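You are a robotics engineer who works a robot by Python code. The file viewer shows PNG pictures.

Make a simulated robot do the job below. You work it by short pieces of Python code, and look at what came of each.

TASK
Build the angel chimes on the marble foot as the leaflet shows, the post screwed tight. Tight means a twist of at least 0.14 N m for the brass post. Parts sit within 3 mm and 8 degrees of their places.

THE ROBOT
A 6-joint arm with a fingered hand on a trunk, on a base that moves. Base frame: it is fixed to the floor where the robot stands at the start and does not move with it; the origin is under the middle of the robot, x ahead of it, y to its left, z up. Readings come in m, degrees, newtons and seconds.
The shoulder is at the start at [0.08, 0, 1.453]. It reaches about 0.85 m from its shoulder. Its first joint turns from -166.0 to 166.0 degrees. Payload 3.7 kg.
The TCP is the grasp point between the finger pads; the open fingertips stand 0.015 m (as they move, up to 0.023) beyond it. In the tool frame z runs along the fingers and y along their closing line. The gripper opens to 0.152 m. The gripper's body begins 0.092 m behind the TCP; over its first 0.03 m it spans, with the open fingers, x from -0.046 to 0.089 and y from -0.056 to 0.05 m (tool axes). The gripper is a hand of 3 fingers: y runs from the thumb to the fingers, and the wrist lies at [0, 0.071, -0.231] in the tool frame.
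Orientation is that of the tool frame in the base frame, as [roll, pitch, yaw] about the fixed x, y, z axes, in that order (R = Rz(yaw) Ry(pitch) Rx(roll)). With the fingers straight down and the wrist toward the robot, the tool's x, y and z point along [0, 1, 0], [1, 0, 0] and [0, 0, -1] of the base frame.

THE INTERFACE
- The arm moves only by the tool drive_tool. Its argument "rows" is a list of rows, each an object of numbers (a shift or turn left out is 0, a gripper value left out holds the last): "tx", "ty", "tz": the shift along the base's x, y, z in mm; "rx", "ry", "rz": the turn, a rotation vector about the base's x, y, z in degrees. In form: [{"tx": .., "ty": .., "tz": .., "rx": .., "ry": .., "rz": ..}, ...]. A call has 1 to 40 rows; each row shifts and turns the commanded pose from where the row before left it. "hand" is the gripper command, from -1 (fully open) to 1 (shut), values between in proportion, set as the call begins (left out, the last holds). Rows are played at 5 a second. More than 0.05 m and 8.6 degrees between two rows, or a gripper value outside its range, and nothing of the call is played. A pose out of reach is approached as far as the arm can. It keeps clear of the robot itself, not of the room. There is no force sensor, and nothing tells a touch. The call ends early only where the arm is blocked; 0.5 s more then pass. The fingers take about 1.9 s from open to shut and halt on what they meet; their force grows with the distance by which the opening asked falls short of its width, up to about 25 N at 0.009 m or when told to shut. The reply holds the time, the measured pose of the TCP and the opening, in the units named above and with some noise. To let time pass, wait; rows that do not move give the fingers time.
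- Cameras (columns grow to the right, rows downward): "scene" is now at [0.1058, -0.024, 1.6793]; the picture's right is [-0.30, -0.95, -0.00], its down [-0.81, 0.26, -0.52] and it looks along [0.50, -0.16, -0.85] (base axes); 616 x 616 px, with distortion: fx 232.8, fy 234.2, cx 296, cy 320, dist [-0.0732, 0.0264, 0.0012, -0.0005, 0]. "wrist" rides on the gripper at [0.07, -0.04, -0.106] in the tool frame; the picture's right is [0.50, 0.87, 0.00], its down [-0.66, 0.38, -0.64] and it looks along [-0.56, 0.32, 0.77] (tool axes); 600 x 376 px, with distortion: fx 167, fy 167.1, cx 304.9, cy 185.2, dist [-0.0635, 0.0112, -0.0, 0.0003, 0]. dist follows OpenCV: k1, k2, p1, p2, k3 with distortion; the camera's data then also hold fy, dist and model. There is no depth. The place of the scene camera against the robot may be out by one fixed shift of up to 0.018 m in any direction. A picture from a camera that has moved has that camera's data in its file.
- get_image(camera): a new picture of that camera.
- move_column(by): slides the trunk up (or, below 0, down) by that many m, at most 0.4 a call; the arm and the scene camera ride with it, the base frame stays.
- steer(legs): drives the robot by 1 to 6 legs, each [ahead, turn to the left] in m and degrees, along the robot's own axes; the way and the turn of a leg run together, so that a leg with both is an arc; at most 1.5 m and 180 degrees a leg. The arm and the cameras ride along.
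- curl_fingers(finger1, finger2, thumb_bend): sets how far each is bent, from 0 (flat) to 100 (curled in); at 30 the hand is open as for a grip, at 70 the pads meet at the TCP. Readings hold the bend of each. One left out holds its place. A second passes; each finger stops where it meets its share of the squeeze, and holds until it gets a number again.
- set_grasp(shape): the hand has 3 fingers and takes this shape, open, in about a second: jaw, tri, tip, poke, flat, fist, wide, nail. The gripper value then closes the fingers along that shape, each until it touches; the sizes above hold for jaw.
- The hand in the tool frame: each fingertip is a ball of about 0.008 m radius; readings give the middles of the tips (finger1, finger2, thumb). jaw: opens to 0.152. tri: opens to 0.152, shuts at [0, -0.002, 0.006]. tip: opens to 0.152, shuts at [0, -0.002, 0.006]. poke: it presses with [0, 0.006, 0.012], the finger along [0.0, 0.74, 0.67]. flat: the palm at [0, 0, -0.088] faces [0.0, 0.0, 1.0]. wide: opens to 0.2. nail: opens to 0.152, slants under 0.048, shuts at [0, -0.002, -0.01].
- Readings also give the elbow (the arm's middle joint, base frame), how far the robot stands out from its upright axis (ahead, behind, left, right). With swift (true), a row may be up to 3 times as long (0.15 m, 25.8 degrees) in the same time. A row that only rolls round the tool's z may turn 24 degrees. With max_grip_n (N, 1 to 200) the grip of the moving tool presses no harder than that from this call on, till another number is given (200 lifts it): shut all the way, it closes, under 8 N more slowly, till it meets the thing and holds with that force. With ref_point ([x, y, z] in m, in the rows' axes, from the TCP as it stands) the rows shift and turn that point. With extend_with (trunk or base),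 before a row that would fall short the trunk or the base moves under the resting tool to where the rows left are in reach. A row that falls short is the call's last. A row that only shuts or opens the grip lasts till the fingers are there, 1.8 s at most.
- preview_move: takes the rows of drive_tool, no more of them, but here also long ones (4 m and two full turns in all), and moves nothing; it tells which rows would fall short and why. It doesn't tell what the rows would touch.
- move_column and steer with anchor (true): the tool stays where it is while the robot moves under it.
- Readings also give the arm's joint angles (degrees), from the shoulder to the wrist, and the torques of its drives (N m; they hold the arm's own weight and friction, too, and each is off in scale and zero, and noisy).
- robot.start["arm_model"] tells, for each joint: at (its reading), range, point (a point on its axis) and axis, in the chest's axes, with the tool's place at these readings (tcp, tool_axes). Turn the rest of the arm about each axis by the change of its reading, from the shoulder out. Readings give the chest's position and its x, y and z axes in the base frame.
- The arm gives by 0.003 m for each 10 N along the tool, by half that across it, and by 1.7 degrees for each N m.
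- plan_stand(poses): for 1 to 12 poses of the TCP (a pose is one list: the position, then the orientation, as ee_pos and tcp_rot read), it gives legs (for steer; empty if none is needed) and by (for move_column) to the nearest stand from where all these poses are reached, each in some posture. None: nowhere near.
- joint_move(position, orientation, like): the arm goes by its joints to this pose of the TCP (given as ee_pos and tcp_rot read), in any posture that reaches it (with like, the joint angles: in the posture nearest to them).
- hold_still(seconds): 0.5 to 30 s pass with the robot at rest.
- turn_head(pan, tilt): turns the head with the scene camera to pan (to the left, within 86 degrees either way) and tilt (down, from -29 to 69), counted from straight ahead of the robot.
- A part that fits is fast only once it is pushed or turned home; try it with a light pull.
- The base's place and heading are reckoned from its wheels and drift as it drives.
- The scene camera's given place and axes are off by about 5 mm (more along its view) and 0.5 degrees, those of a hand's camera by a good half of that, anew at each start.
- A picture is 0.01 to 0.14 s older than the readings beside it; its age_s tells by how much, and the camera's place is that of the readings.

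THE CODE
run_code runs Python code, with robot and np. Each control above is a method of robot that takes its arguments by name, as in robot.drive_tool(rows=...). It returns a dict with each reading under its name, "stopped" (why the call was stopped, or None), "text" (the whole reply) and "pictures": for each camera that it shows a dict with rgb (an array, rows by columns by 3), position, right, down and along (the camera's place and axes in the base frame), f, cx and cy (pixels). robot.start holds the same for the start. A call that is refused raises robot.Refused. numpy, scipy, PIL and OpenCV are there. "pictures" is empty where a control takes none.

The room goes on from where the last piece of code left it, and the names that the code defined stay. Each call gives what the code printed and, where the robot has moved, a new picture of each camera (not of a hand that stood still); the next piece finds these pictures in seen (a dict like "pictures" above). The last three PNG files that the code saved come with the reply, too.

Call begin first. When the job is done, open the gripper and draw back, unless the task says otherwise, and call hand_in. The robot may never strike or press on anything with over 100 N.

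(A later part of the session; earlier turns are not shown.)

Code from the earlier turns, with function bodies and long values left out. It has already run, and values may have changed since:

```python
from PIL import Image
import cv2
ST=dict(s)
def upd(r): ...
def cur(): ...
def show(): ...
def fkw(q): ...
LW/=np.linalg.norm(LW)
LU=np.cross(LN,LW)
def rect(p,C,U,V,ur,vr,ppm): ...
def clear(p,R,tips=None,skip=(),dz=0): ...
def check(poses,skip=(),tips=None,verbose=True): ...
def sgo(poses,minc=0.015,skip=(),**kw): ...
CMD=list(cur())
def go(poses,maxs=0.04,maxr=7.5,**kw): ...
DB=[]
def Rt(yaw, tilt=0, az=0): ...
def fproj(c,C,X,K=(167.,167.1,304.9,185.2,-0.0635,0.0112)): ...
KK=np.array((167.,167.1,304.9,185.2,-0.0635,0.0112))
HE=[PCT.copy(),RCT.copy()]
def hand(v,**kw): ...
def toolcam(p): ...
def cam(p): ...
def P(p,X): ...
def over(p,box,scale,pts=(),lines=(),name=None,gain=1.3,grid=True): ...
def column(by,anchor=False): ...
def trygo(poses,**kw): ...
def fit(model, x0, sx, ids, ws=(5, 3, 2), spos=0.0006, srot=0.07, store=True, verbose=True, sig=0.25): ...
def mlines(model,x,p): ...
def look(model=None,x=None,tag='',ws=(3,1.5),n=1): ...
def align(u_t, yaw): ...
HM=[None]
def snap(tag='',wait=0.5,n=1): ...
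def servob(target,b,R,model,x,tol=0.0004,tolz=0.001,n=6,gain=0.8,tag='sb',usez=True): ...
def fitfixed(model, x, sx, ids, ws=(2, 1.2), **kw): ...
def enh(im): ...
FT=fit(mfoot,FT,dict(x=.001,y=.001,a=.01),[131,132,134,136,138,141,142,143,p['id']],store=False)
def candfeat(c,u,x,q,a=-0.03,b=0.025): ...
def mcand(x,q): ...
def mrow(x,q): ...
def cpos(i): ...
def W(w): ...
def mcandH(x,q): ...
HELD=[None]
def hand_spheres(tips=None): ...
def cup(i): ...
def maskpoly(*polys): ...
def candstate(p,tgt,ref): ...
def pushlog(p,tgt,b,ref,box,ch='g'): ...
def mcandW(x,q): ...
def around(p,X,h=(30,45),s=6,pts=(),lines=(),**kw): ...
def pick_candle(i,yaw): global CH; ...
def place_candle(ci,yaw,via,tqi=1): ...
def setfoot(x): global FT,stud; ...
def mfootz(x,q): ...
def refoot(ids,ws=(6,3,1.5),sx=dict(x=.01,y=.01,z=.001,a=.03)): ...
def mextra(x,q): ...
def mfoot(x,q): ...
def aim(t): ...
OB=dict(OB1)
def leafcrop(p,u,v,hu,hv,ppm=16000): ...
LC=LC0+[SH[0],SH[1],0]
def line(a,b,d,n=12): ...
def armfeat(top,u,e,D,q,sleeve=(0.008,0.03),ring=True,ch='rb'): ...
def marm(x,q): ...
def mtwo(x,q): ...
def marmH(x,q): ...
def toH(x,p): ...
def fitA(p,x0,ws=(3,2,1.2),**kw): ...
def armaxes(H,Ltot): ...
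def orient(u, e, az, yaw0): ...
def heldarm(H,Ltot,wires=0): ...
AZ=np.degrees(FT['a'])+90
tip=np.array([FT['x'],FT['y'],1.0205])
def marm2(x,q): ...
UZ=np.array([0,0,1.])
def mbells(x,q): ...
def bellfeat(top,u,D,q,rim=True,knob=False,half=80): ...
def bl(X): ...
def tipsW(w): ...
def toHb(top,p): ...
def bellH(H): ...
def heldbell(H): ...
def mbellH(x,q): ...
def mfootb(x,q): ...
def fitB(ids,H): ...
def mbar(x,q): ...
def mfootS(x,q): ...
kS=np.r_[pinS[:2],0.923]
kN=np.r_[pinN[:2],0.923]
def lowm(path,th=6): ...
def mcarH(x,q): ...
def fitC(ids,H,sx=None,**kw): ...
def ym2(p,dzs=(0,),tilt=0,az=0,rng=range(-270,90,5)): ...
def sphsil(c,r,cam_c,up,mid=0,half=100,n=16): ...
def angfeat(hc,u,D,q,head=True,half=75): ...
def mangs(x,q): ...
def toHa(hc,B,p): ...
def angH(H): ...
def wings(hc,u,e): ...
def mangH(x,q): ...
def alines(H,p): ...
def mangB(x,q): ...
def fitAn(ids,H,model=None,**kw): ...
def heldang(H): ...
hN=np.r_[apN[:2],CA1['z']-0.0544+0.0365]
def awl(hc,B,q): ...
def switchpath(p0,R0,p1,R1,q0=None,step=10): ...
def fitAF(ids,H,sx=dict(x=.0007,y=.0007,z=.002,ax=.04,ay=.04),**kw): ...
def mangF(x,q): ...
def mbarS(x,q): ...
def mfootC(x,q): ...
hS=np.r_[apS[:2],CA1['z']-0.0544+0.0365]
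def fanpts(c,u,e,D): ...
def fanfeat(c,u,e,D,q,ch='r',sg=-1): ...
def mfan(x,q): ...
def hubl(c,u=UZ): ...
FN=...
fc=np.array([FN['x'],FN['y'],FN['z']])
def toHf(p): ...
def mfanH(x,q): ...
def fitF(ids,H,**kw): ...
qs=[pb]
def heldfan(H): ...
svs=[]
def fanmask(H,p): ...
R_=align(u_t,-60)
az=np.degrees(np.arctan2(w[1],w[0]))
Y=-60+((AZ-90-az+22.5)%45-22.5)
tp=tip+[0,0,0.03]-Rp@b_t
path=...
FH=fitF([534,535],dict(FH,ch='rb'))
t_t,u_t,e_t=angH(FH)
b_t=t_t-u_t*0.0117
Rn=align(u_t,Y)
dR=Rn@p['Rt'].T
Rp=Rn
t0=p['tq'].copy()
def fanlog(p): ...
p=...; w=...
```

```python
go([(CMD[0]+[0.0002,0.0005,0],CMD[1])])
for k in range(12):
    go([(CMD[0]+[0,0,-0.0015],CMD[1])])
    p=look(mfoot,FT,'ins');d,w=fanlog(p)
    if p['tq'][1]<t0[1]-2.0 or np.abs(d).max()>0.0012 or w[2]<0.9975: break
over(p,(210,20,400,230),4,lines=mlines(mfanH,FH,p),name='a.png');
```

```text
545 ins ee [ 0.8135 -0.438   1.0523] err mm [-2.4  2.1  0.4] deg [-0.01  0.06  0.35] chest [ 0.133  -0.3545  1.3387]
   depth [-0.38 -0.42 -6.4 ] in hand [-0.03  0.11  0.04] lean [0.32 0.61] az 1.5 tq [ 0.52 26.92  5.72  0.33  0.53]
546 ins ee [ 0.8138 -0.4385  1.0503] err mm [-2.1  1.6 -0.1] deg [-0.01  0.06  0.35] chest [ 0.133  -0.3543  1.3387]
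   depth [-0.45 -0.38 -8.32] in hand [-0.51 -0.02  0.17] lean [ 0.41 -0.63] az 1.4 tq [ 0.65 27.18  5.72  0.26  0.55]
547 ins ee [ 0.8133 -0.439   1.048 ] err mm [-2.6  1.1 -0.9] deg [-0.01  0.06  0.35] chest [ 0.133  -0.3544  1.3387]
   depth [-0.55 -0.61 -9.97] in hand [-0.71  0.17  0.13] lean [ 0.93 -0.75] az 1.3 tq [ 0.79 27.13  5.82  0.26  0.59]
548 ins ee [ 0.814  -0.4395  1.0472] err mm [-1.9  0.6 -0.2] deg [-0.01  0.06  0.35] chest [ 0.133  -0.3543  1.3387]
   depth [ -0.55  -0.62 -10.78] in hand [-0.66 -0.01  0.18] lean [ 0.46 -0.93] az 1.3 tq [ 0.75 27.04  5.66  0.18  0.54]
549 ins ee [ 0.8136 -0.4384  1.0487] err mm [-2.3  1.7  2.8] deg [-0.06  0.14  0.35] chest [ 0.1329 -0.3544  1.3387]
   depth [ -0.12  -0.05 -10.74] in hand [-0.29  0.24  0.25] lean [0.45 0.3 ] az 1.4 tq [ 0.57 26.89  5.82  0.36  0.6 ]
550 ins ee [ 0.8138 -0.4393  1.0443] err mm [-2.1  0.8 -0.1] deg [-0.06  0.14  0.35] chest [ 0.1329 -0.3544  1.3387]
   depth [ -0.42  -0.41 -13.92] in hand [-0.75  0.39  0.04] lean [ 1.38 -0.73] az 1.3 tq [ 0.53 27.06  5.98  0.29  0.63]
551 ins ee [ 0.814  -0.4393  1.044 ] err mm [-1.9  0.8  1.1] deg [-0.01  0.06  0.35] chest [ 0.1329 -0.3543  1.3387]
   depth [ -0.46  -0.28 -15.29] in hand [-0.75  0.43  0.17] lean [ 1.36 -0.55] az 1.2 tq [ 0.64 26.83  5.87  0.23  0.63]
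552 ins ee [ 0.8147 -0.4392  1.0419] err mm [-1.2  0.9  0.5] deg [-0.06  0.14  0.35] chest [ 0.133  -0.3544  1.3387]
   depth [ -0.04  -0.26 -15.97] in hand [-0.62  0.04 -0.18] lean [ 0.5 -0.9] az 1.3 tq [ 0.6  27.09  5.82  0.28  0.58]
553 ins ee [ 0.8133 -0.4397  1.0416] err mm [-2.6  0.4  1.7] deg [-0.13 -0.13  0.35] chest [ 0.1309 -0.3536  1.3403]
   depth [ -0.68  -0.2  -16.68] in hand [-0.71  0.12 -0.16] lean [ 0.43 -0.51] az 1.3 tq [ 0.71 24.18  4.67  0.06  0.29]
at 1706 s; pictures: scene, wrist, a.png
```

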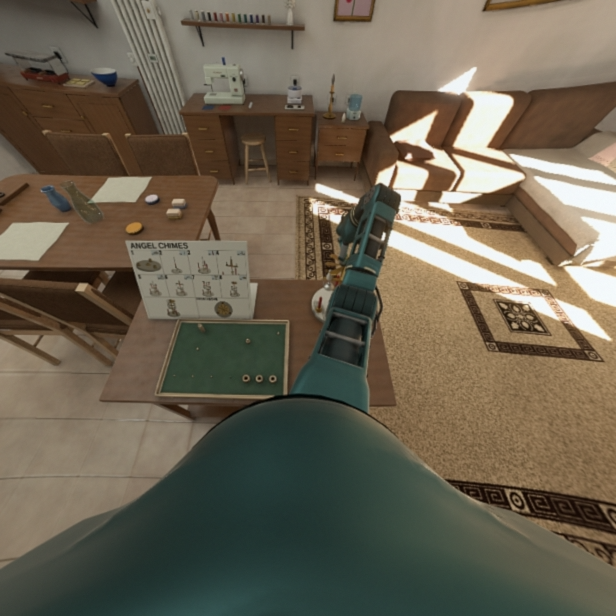

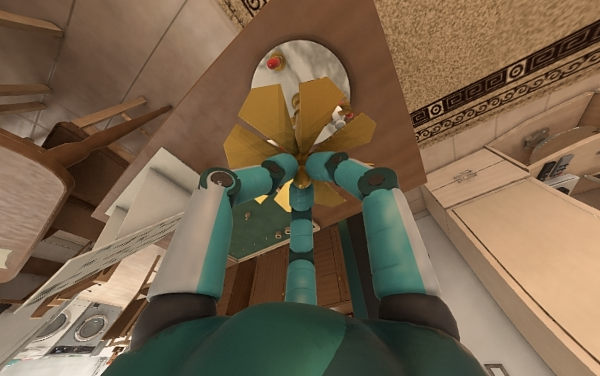

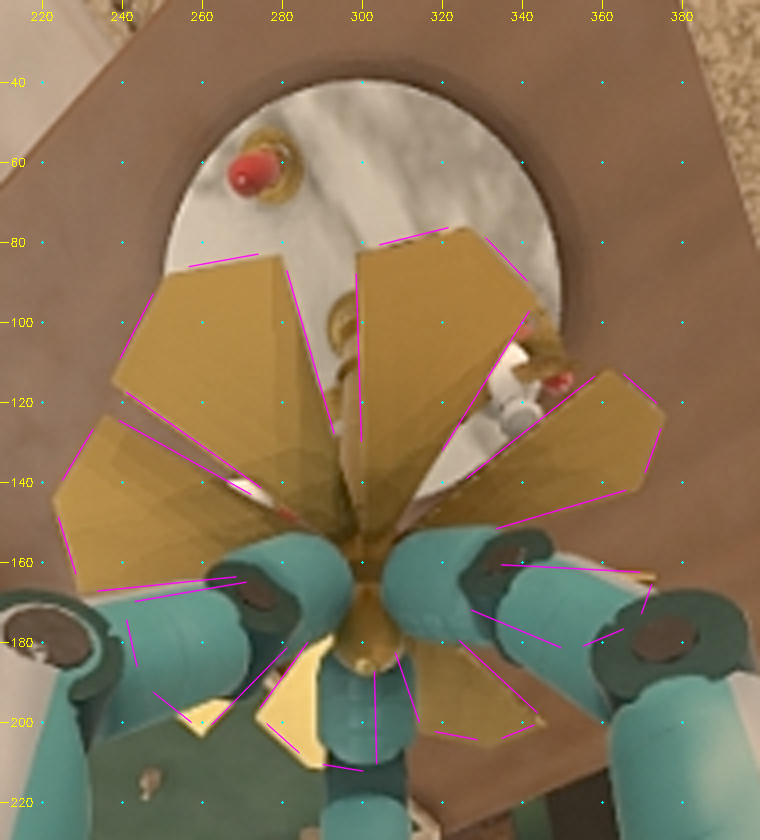

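```python
go([(CMD[0]+[-0.0003,0,0.0012],CMD[1])])
upd(robot.hold_still(seconds=0.5))
hand(W(0.018));hand(W(0.03));HELD[0]=None
pa=look(mfoot,FT,'rel');HM[0]=None
go([(CMD[0]+[0,0,0.04],CMD[1])],maxs=0.008)
fz=tip[2]-0.0163+0.0117
OB['fan']=(tip[0],tip[1],0.069,fz+0.009);OB['fknob']=(tip[0],tip[1],0.008,fz+0.037)
hand(W(0.06))
def mfanW(x,q):
    u=np.array([x['ax'],x['ay'],1.]);u/=np.linalg.norm(u);e=np.array([np.cos(x['a']),np.sin(x['a']),0]);e-=u*(e@u);e/=np.linalg.norm(e)
    return fanfeat(np.array([x['x'],x['y'],x['z']]),u,e,x,q,ch='rb')
FW=dict(FN,x=tip[0],y=tip[1],z=fz,a=np.radians(1.3),ax=0.,ay=0.)
def maskfan(p,X):
    m=np.full((376,600),255,np.uint8)
    for tp_,cs,ms,er,et in fanpts(np.array([X['x'],X['y'],X['z']]),UZ,np.array([np.cos(X['a']),np.sin(X['a']),0]),X):
        cv2.fillPoly(m,[np.round(P(p,np.array([[X['x'],X['y'],X['z']],cs[0],tp_,cs[1]]))).astype(np.int32)],0)
    return cv2.erode(m,np.ones((7,7),np.uint8))
def lookf(tag='fin'):
    p=snap(tag,n=2);p['t']=p['ee'];p['Rt']=p['R'];p['mask']=maskfan(p,FW);fit(mfoot,FT,{},[p['id']],ws=(3,1.5),verbose=False,spos=0.0005);return p
pb=lookf()
sxw=dict(x=.002,y=.002,z=.003,a=.1,ax=.05,ay=.05)
for q in (pa,pb):
    x=fitfixed(mfanW,FW,sxw,[q['id']],ws=(4,2,1.2));print('az',np.degrees(x['a']),'lean',np.degrees([x['ax'],x['ay']]))
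over(pb,(200,10,410,230),4,lines=mlines(mfanW,x,pb),name='a.png');
```

```text
554 rel ee [ 0.8143 -0.4392  1.0398] err mm [-1.3  0.9 -1.3] deg [0.08 0.11 0.25] chest [ 0.1328 -0.3557  1.3384]
555 fin ee [ 0.8131 -0.4388  1.0811] err mm [-2.5  1.3 -0. ] deg [0.08 0.11 0.25] chest [ 0.1328 -0.3557  1.3384]
edges 100 med px 0.132 x=0.8127(0.05) y=-0.4396(0.05) z=1.0148(0.11) a=0.0207(0.86) ax=0.0037(2.27) ay=-0.0272(2.28)
az 1.1880000305754748 lean [ 0.2096 -1.5606]
edges 131 med px 0.150 x=0.8126(0.05) y=-0.4397(0.05) z=1.0156(0.15) a=0.0209(0.99) ax=0.0067(2.86) ay=-0.0283(2.91)
az 1.197934107478082 lean [ 0.3823 -1.622 ]
at 1712 s; pictures: scene, wrist, a.png
```

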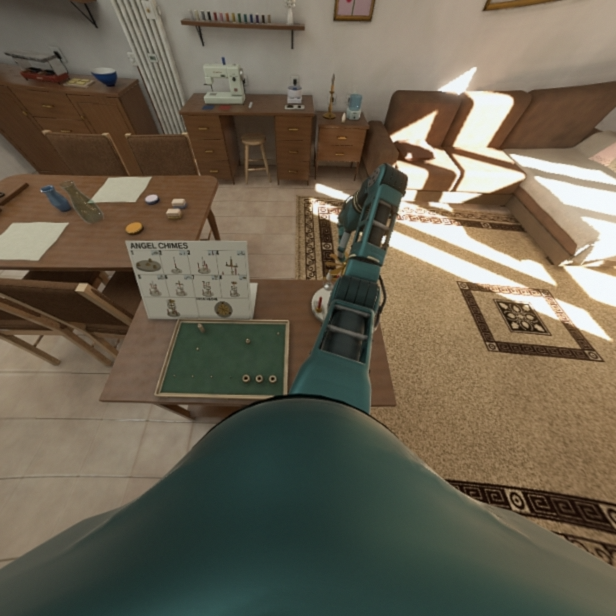

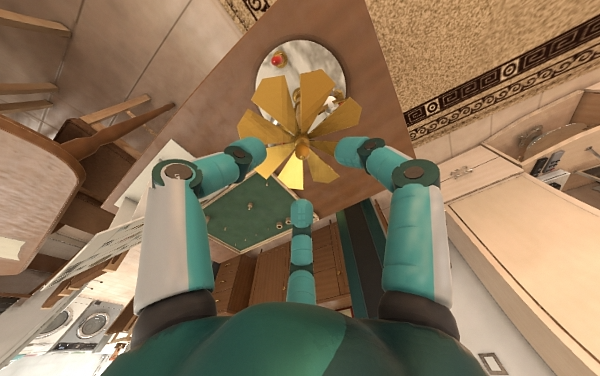

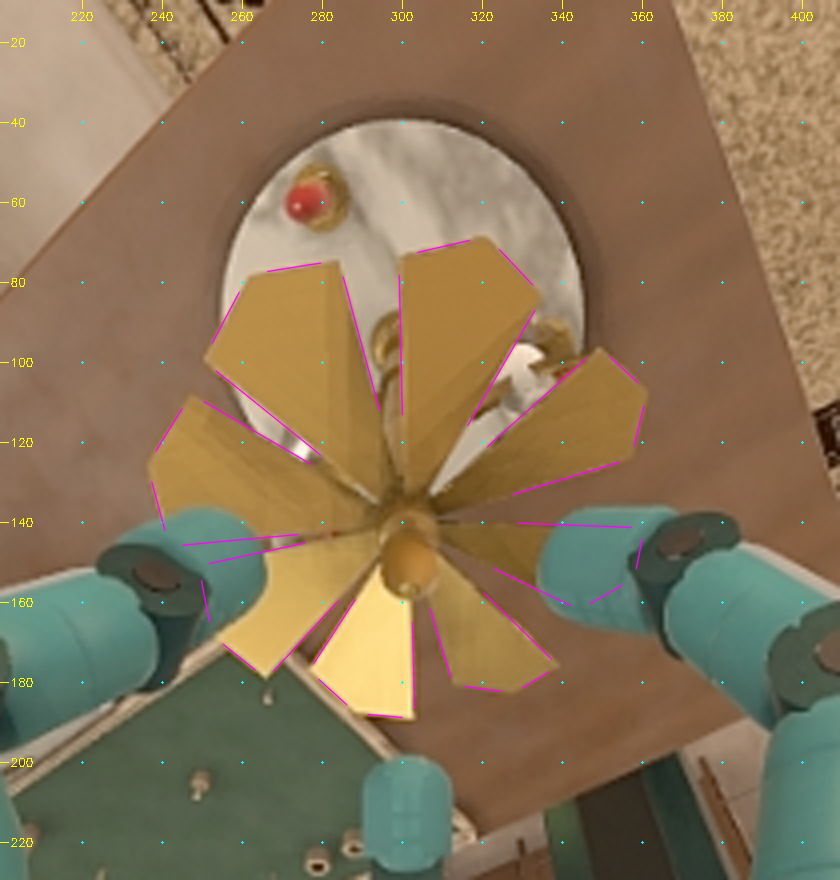

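```python
hand(W(0.10))
pA=np.array([0.62,-0.42,0.96])
sgo([(CMD[0]+[0,0,0.02],CMD[1]),(np.array([0.74,-0.43,1.10]),Rt(-60,3,0)),(np.array([0.64,-0.42,1.06]),Rt(-65,8,0)),(pA,Rt(-65))],minc=0.015)
qs_=switchpath(CMD[0],CMD[1],pA,Rt(-150),q0=np.array(ST['joint angles'],float))
path=[fkw(q) for q in qs_];print(check(path))
for k,q in enumerate(qs_):
    pp,RR=path[k];C=RR@HE[1];c=pp+RR@HE[0];uv,z=fproj(c,C,np.array([[tip[0],tip[1],0.80],[tip[0],tip[1],1.05]]),KK);print(k,round(q[6]),c.round(3),uv.round().tolist())
```

```text
clear 0.042 fknob margin 4.8 jump 5.1 q_end [  24.   20.    0.  115.   27. -101.  152.]
[  24.   19.    0.  115.   26. -101.  152.] [   9.   22.    0.  112.  -34. -107. -139.]
clear 0.043 fan margin 6.8 jump 3.4 q_end [   9.   22.    0.  112.  -34. -107. -139.]
(np.float64(0.04269946620243451), np.float64(6.765164680872687), np.float64(3.4033896568919886))
0 142 [ 0.69  -0.45   1.063] [[233.0, -90.0], [454.0, 426.0]]
1 132 [ 0.694 -0.433  1.063] [[277.0, -98.0], [343.0, 432.0]]
2 122 [ 0.692 -0.422  1.061] [[312.0, -61.0], [267.0, 471.0]]
3 112 [ 0.685 -0.412  1.059] [[332.0, -26.0], [164.0, 576.0]]
4 102 [ 0.675 -0.403  1.057] [[342.0, 3.0], [-271.0, 1221.0]]
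5 92 [ 0.662 -0.394  1.054] [[345.0, 28.0], [-10127.0, 14424.0]]
6 82 [ 0.648 -0.385  1.05 ] [[345.0, 47.0], [-11367339.0, 12564205.0]]
7 71 [ 0.633 -0.375  1.044] [[342.0, 63.0], [681413.0, -625901.0]]
8 61 [ 0.618 -0.366  1.035] [[338.0, 76.0], [6675.0, -4710.0]]
9 51 [ 0.603 -0.356  1.025] [[333.0, 85.0], [1100.0, -320.0]]
10 41 [ 0.588 -0.348  1.012] [[329.0, 93.0], [656.0, 6.0]]
11 31 [ 0.574 -0.341  0.998] [[324.0, 99.0], [559.0, 88.0]]
12 21 [ 0.56  -0.336  0.981] [[320.0, 103.0], [512.0, 133.0]]
13 11 [ 0.547 -0.335  0.965] [[317.0, 106.0], [477.0, 167.0]]
14 1 [ 0.535 -0.338  0.949] [[315.0, 109.0], [445.0, 194.0]]
15 -9 [ 0.524 -0.345  0.936] [[314.0, 112.0], [416.0, 216.0]]
16 -19 [ 0.515 -0.356  0.928] [[314.0, 116.0], [389.0, 233.0]]
17 -29 [ 0.509 -0.368  0.926] [[314.0, 122.0], [363.0, 247.0]]
18 -39 [ 0.504 -0.381  0.93 ] [[313.0, 128.0], [340.0, 258.0]]
19 -49 [ 0.502 -0.394  0.938] [[310.0, 136.0], [318.0, 268.0]]
20 -59 [ 0.503 -0.405  0.95 ] [[306.0, 143.0], [298.0, 277.0]]
21 -69 [ 0.506 -0.416  0.964] [[301.0, 150.0], [278.0, 285.0]]
22 -79 [ 0.511 -0.426  0.98 ] [[294.0, 157.0], [258.0, 294.0]]
23 -89 [ 0.518 -0.435  0.997] [[285.0, 163.0], [237.0, 302.0]]
24 -99 [ 0.527 -0.445  1.013] [[274.0, 168.0], [214.0, 310.0]]
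25 -109 [ 0.538 -0.455  1.03 ] [[261.0, 172.0], [189.0, 319.0]]
26 -119 [ 0.55  -0.465  1.044] [[246.0, 173.0], [158.0, 326.0]]
27 -129 [ 0.563 -0.475  1.057] [[229.0, 171.0], [118.0, 334.0]]
28 -139 [ 0.578 -0.487  1.063] [[207.0, 160.0], [57.0, 342.0]]
at 1716 s; pictures: scene, wrist
```

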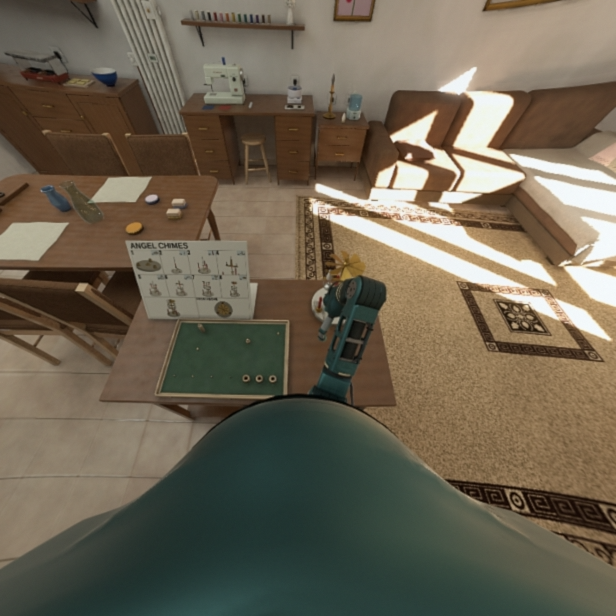

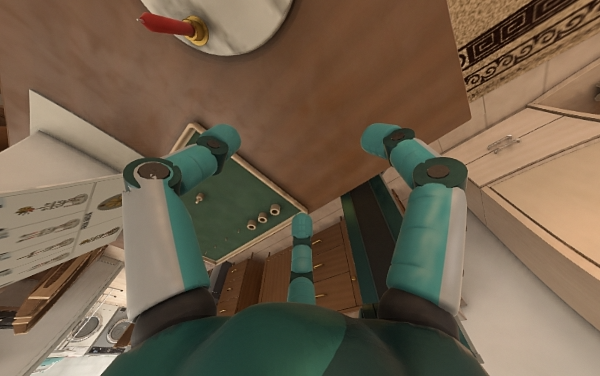

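```python
go(path[:18],maxr=7);v1=look(mfoot,FT,'side',n=3)
go(path[18:21],maxr=7)
hand(W(0.14));v2=look(mfoot,FT,'side',n=3)
vs=[v1,v2]
for off in ([0.05,-0.01,0.0],[0.05,0.05,0.0],[0.05,-0.06,0.0]):
    tpp=path[20][0]+np.array(off)
    if trygo([(tpp,path[20][1])],minc=0.03): vs.append(look(mfoot,FT,'side',n=3))
ims=[]
for q in vs:
    c=np.r_[tip[:2],0.0];w=q['c']-c;w[2]=0;w/=np.linalg.norm(w);U=np.cross(UZ,w)
    ims.append(rect(cam(q),c,U,UZ,(-0.11,0.11),(0.76,1.07),2000)[:620,:440])
Image.fromarray(np.hstack(ims[:3])).save('a.png')
if len(ims)>3: Image.fromarray(np.hstack(ims[3:])).save('b.png')
```

```text
556 side ee [ 0.6241 -0.421   0.9097] err mm [-1.7  0.7 -1.9] deg [-0.3  -0.07  0.26] chest [ 0.1328 -0.3556  1.3384]
557 side ee [ 0.6273 -0.4216  0.9173] err mm [-0.6  0.1 -1.7] deg [-0.02 -0.26  0.24] chest [ 0.1327 -0.3556  1.3384]
clear -0.007 fan margin 8.0 jump 1.9 q_end [   7.   13.    0.  107.  -39. -105.  -58.]
path not safe
clear 0.018 fan margin 5.1 jump 1.6 q_end [  -2.   14.    0.  106.  -42. -110.  -52.]
path not safe
clear 0.007 fan margin 8.5 jump 1.6 q_end [  15.   14.    0.  106.  -36. -100.  -64.]
path not safe
at 1727 s; pictures: scene, wrist, a.png
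```

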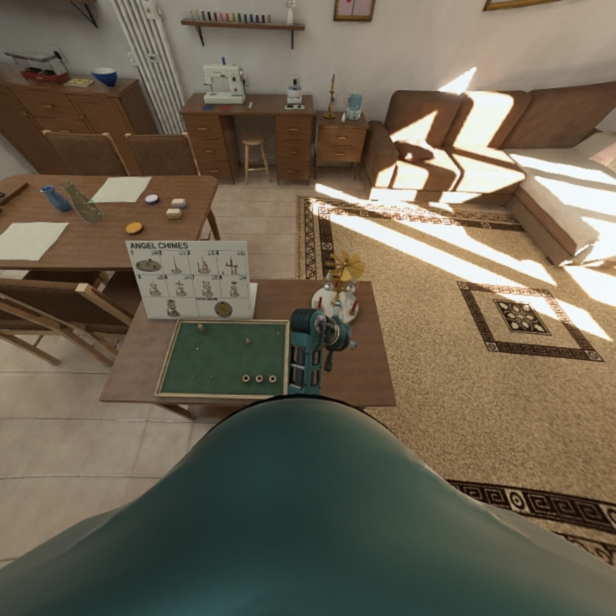

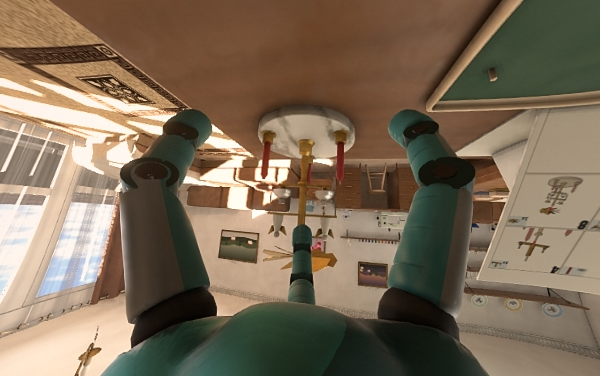

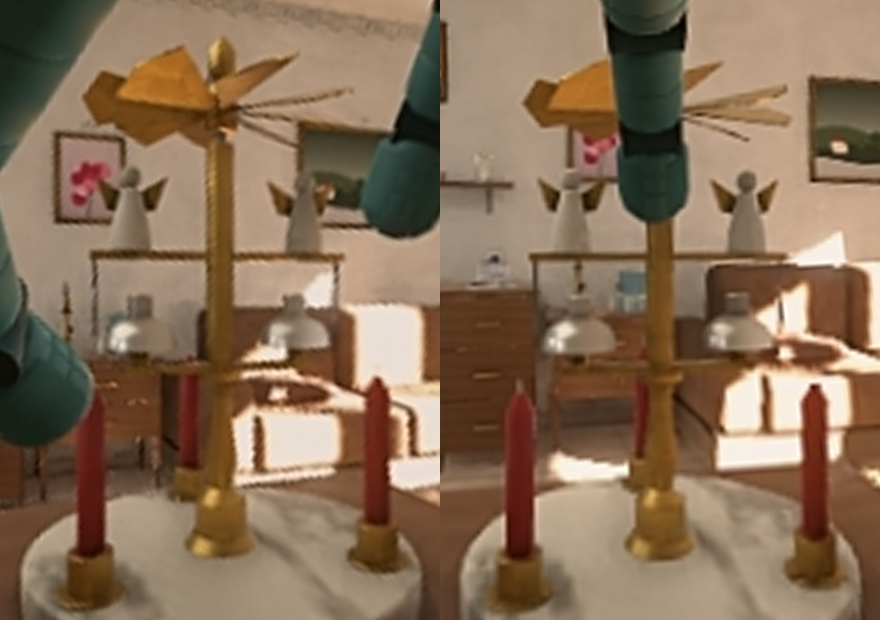

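```python
print(LC,LW,LU)
a=rect(cam(DB[403]),LC,LW,LU,(-0.16,0.265),(-0.22,0.095),3000)
Image.fromarray(a).save('a.png')
b=rect(cam(DB[294]),LC,LW,LU,(-0.16,0.265),(-0.22,0.095),3000)
Image.fromarray(b).save('b.png')
```

```text
[0.7656 0.1494 0.9718] [ 0.0729 -0.9973  0.    ] [0.4958 0.0362 0.8677]
at 1727 s; pictures: a.png, b.png
```

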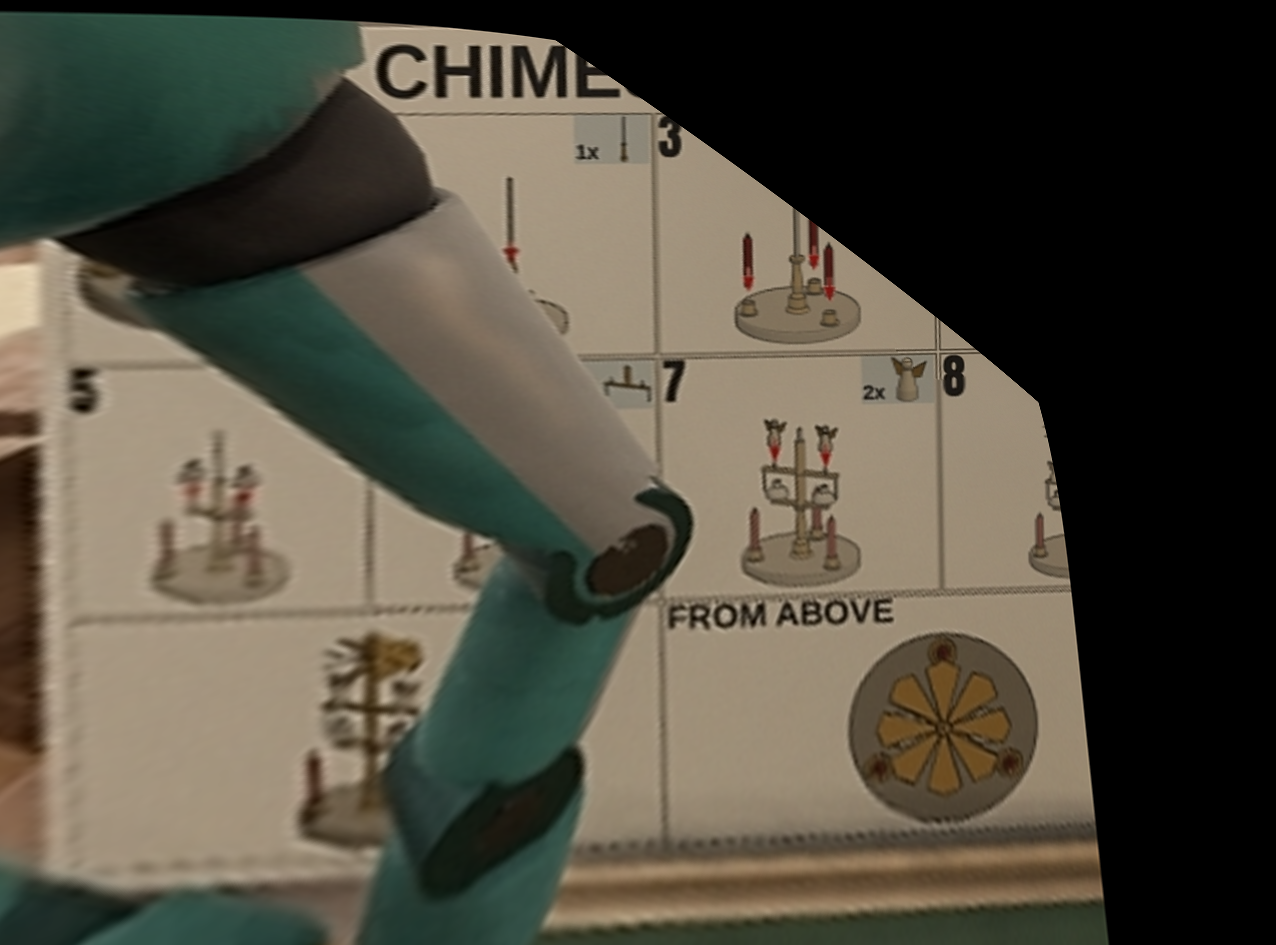

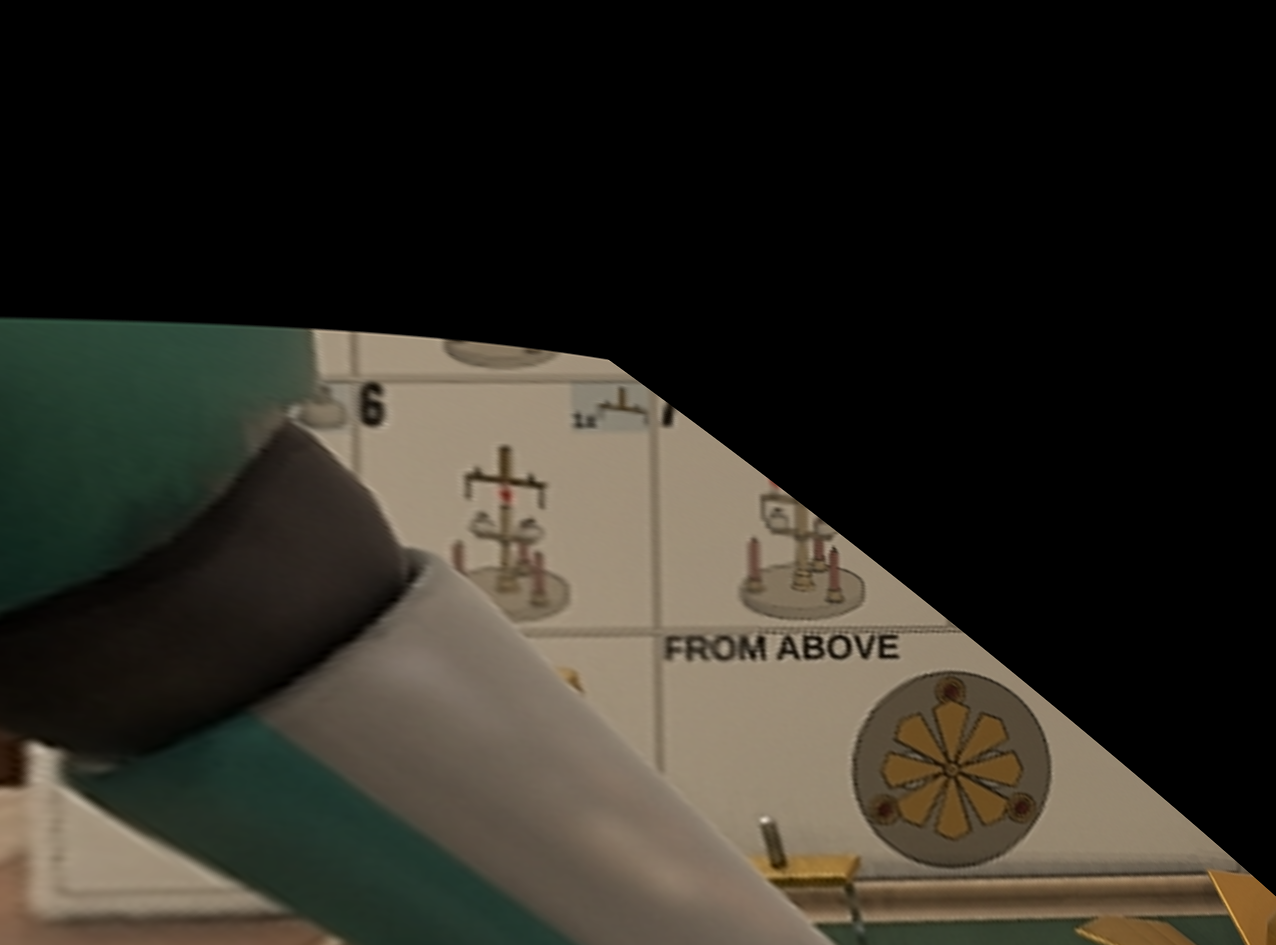

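```python
hand(-1.0)
R0=CMD[1].copy()
sgo([(CMD[0]+[-0.05,0,0.02],R0)],minc=0.02)
q1=look(mfoot,FT,'end',n=2)
upd(robot.hold_still(seconds=10))
q2=look(mfoot,FT,'end',n=2)
print(clear(*cur())[:2]);show()
def allines(q):
    L=bl(kS)[::2]+bl(kN)[::2]+awl(hN,-2,q)+awl(hS,0.5,q)
    L+=[np.array([cup(i),cup(i)+[0,0,0.072]]) for i in range(3)]
    return L
uv=P(q2,np.r_[tip[:2],0.92]);bx=(int(uv[0]-65),int(uv[1]-75),int(uv[0]+65),int(uv[1]+75))
A=over(q1,bx,5,grid=False);B=over(q2,bx,5,grid=False,lines=allines(q2))
Image.fromarray(np.hstack([A[::-1,::-1],B[::-1,::-1]])).save('a.png')
sc=robot.get_image(camera='scene')['pictures']['scene']['rgb']
Image.fromarray(cv2.resize(sc[220:430,90:410],None,fx=4,fy=4,interpolation=cv2.INTER_CUBIC)).save('b.png')
```

```text
clear 0.047 fan margin 2.0 jump 2.2 q_end [   5.   -0.    0.  130.  -42. -113.  -63.]
558 end ee [ 0.5761 -0.418   0.9373] err mm [-1.8  3.7 -1.7] deg [-0.09 -0.33  0.14] chest [ 0.1324 -0.3556  1.3384]
559 end ee [ 0.5764 -0.418   0.937 ] err mm [-1.5  3.7 -2. ] deg [-0.09 -0.33  0.14] chest [ 0.1327 -0.3556  1.3384]
(np.float64(0.08993845238600309), 'fan')
t 1739.6 pos [0.5764, -0.418, 0.937] rot [161.6, 34.9, 140.1] w 0.1521 bend [30.0, 30.0, 30.0] q [4.2, -0.9, 0.0, 129.8, -41.9, -112.5, -62.3] chest [0.1327, -0.3556, 1.3384]
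at 1740 s; pictures: scene, wrist, a.png, b.png
```

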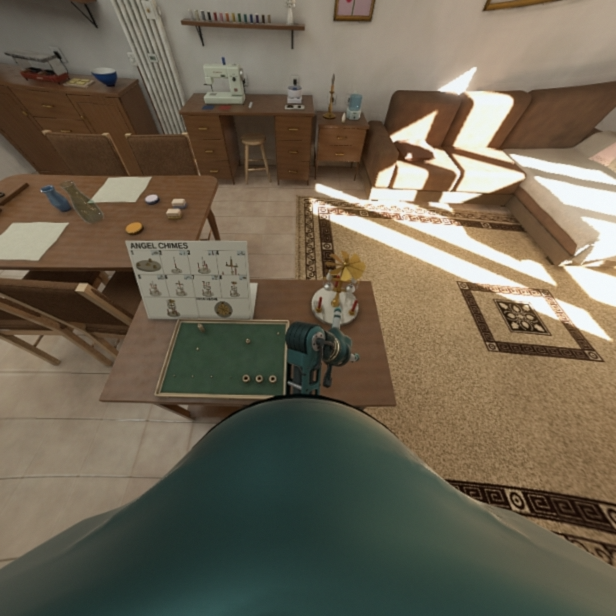

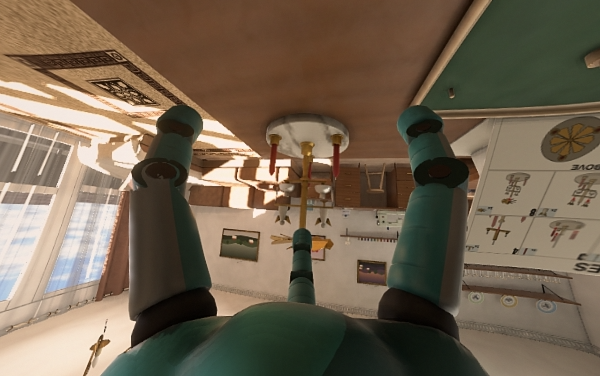

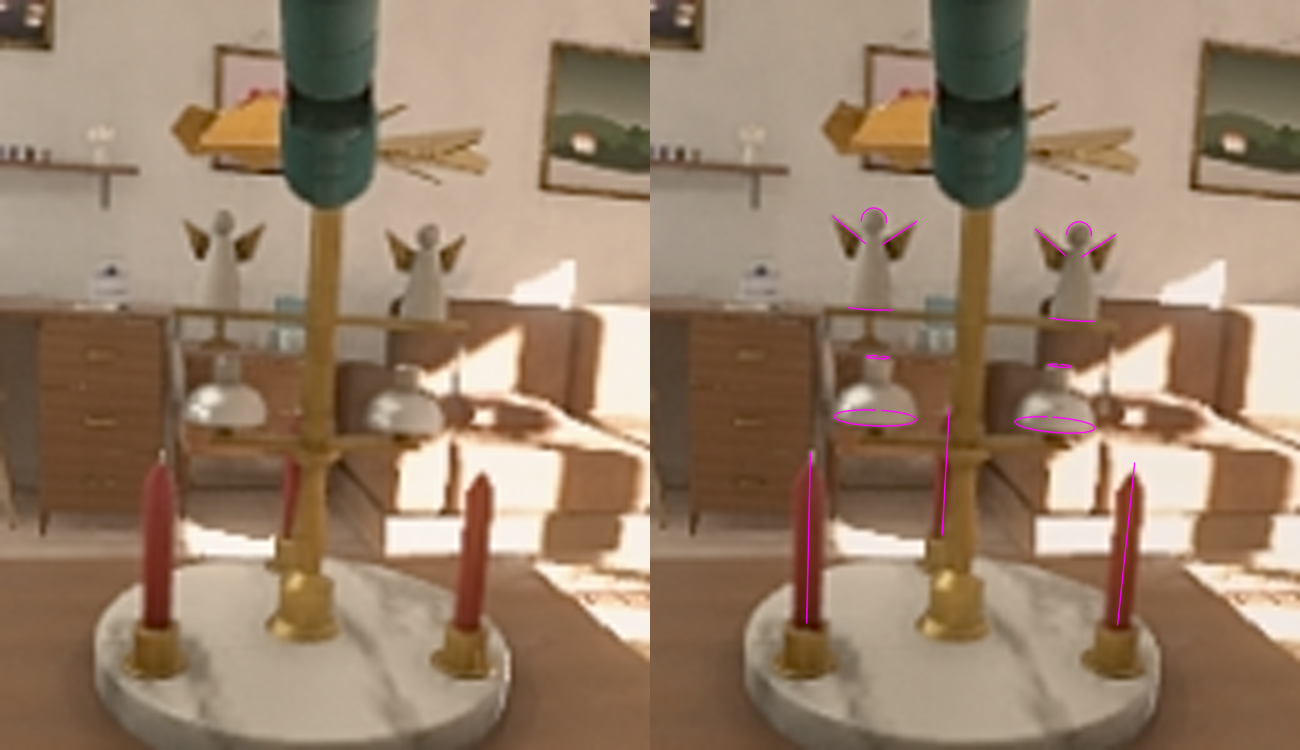

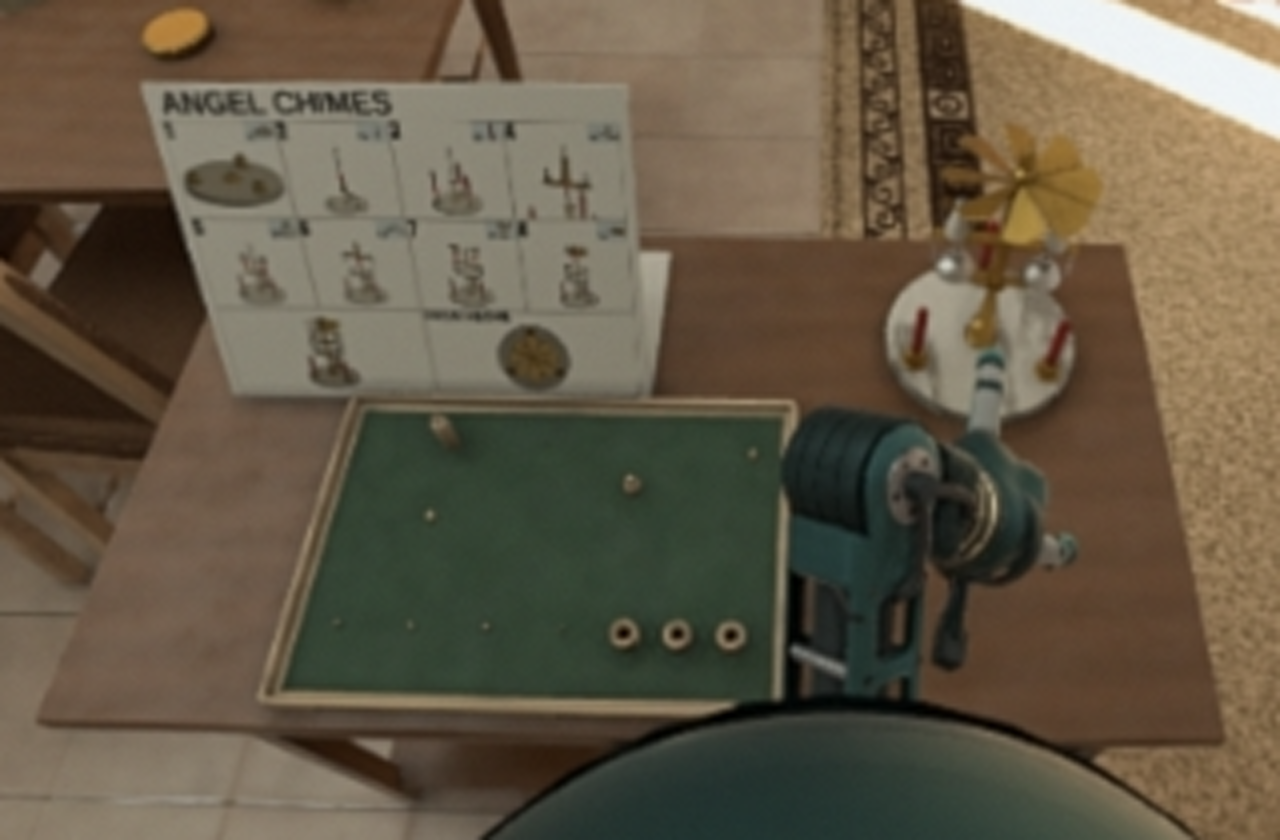

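```python
column(0.09,anchor=True)
trygo([(np.array([0.55,-0.42,0.95]),Rt(-185,22,10)),(np.array([0.52,-0.42,0.95]),Rt(-145,8,0))],minc=0.05)
upd(robot.hold_still(seconds=2));print(clear(*cur(),skip=('h1','h2','h3','pg1','pg2','fstand','stand'))[:2]);show()
sc=robot.get_image(camera='scene')['pictures']['scene']['rgb']
Image.fromarray(cv2.resize(sc[240:430,110:410],None,fx=4,fy=4,interpolation=cv2.INTER_CUBIC)).save('b.png')
```

```text
t 1742.0 pos [0.5754, -0.4175, 0.9375] rot [161.7, 34.9, 140.2] w 0.1521 bend [30.0, 30.0, 30.0] q [4.2, -6.5, 0.0, 115.2, -38.5, -97.0, -48.8] chest [0.1319, -0.3539, 1.4264]
clear 0.092 fan margin 17.9 jump 4.0 q_end [  11.   -8.    0.  125.  -29.  -83. -131.]
(np.float64(0.1334244197562876), 'tab')
t 1747.1 pos [0.5196, -0.4202, 0.949] rot [-175.3, 6.3, -144.6] w 0.1521 bend [30.0, 30.0, 30.0] q [10.9, -7.9, 0.0, 124.9, -29.2, -83.2, -131.4] chest [0.132, -0.3539, 1.4264]
at 1747 s; pictures: scene, wrist, b.png
```

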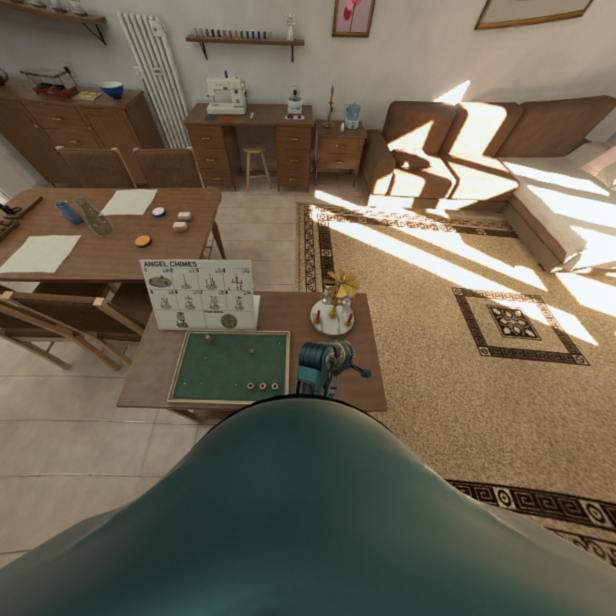

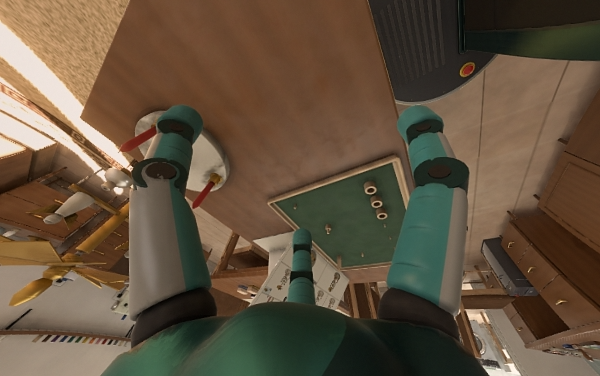

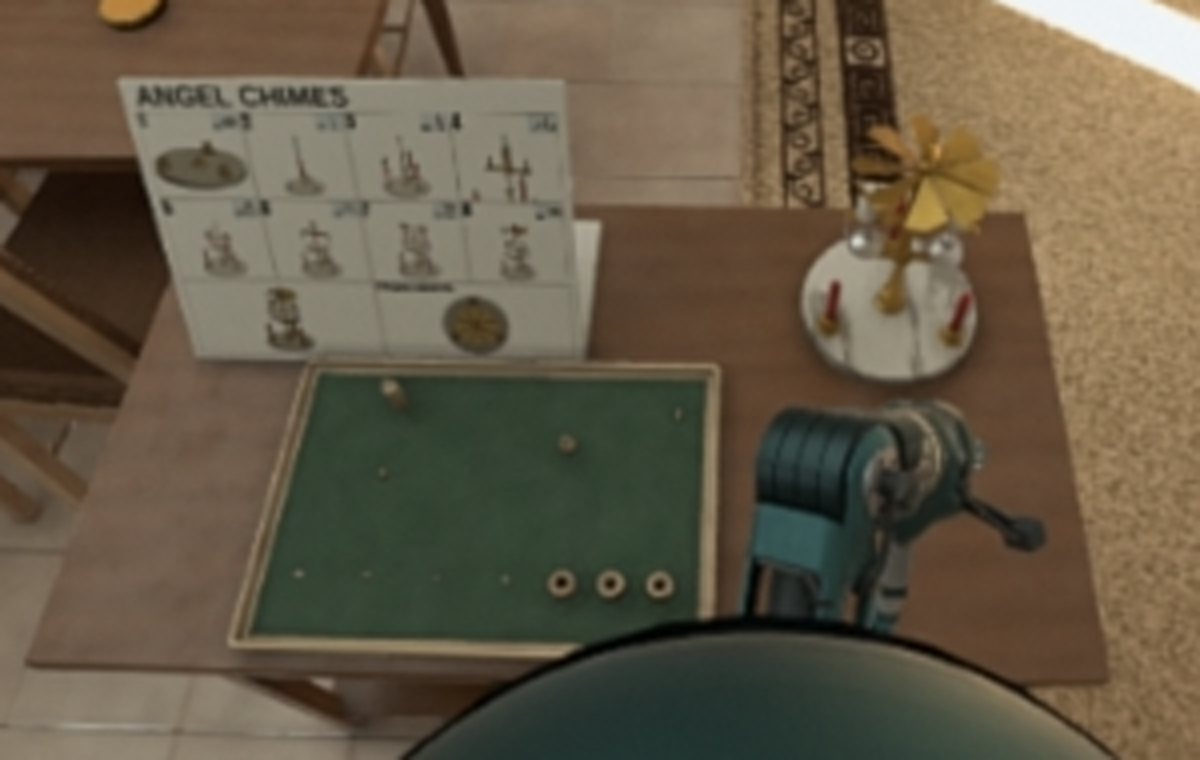

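Request:
hand_in()

```text
Handed in.
```

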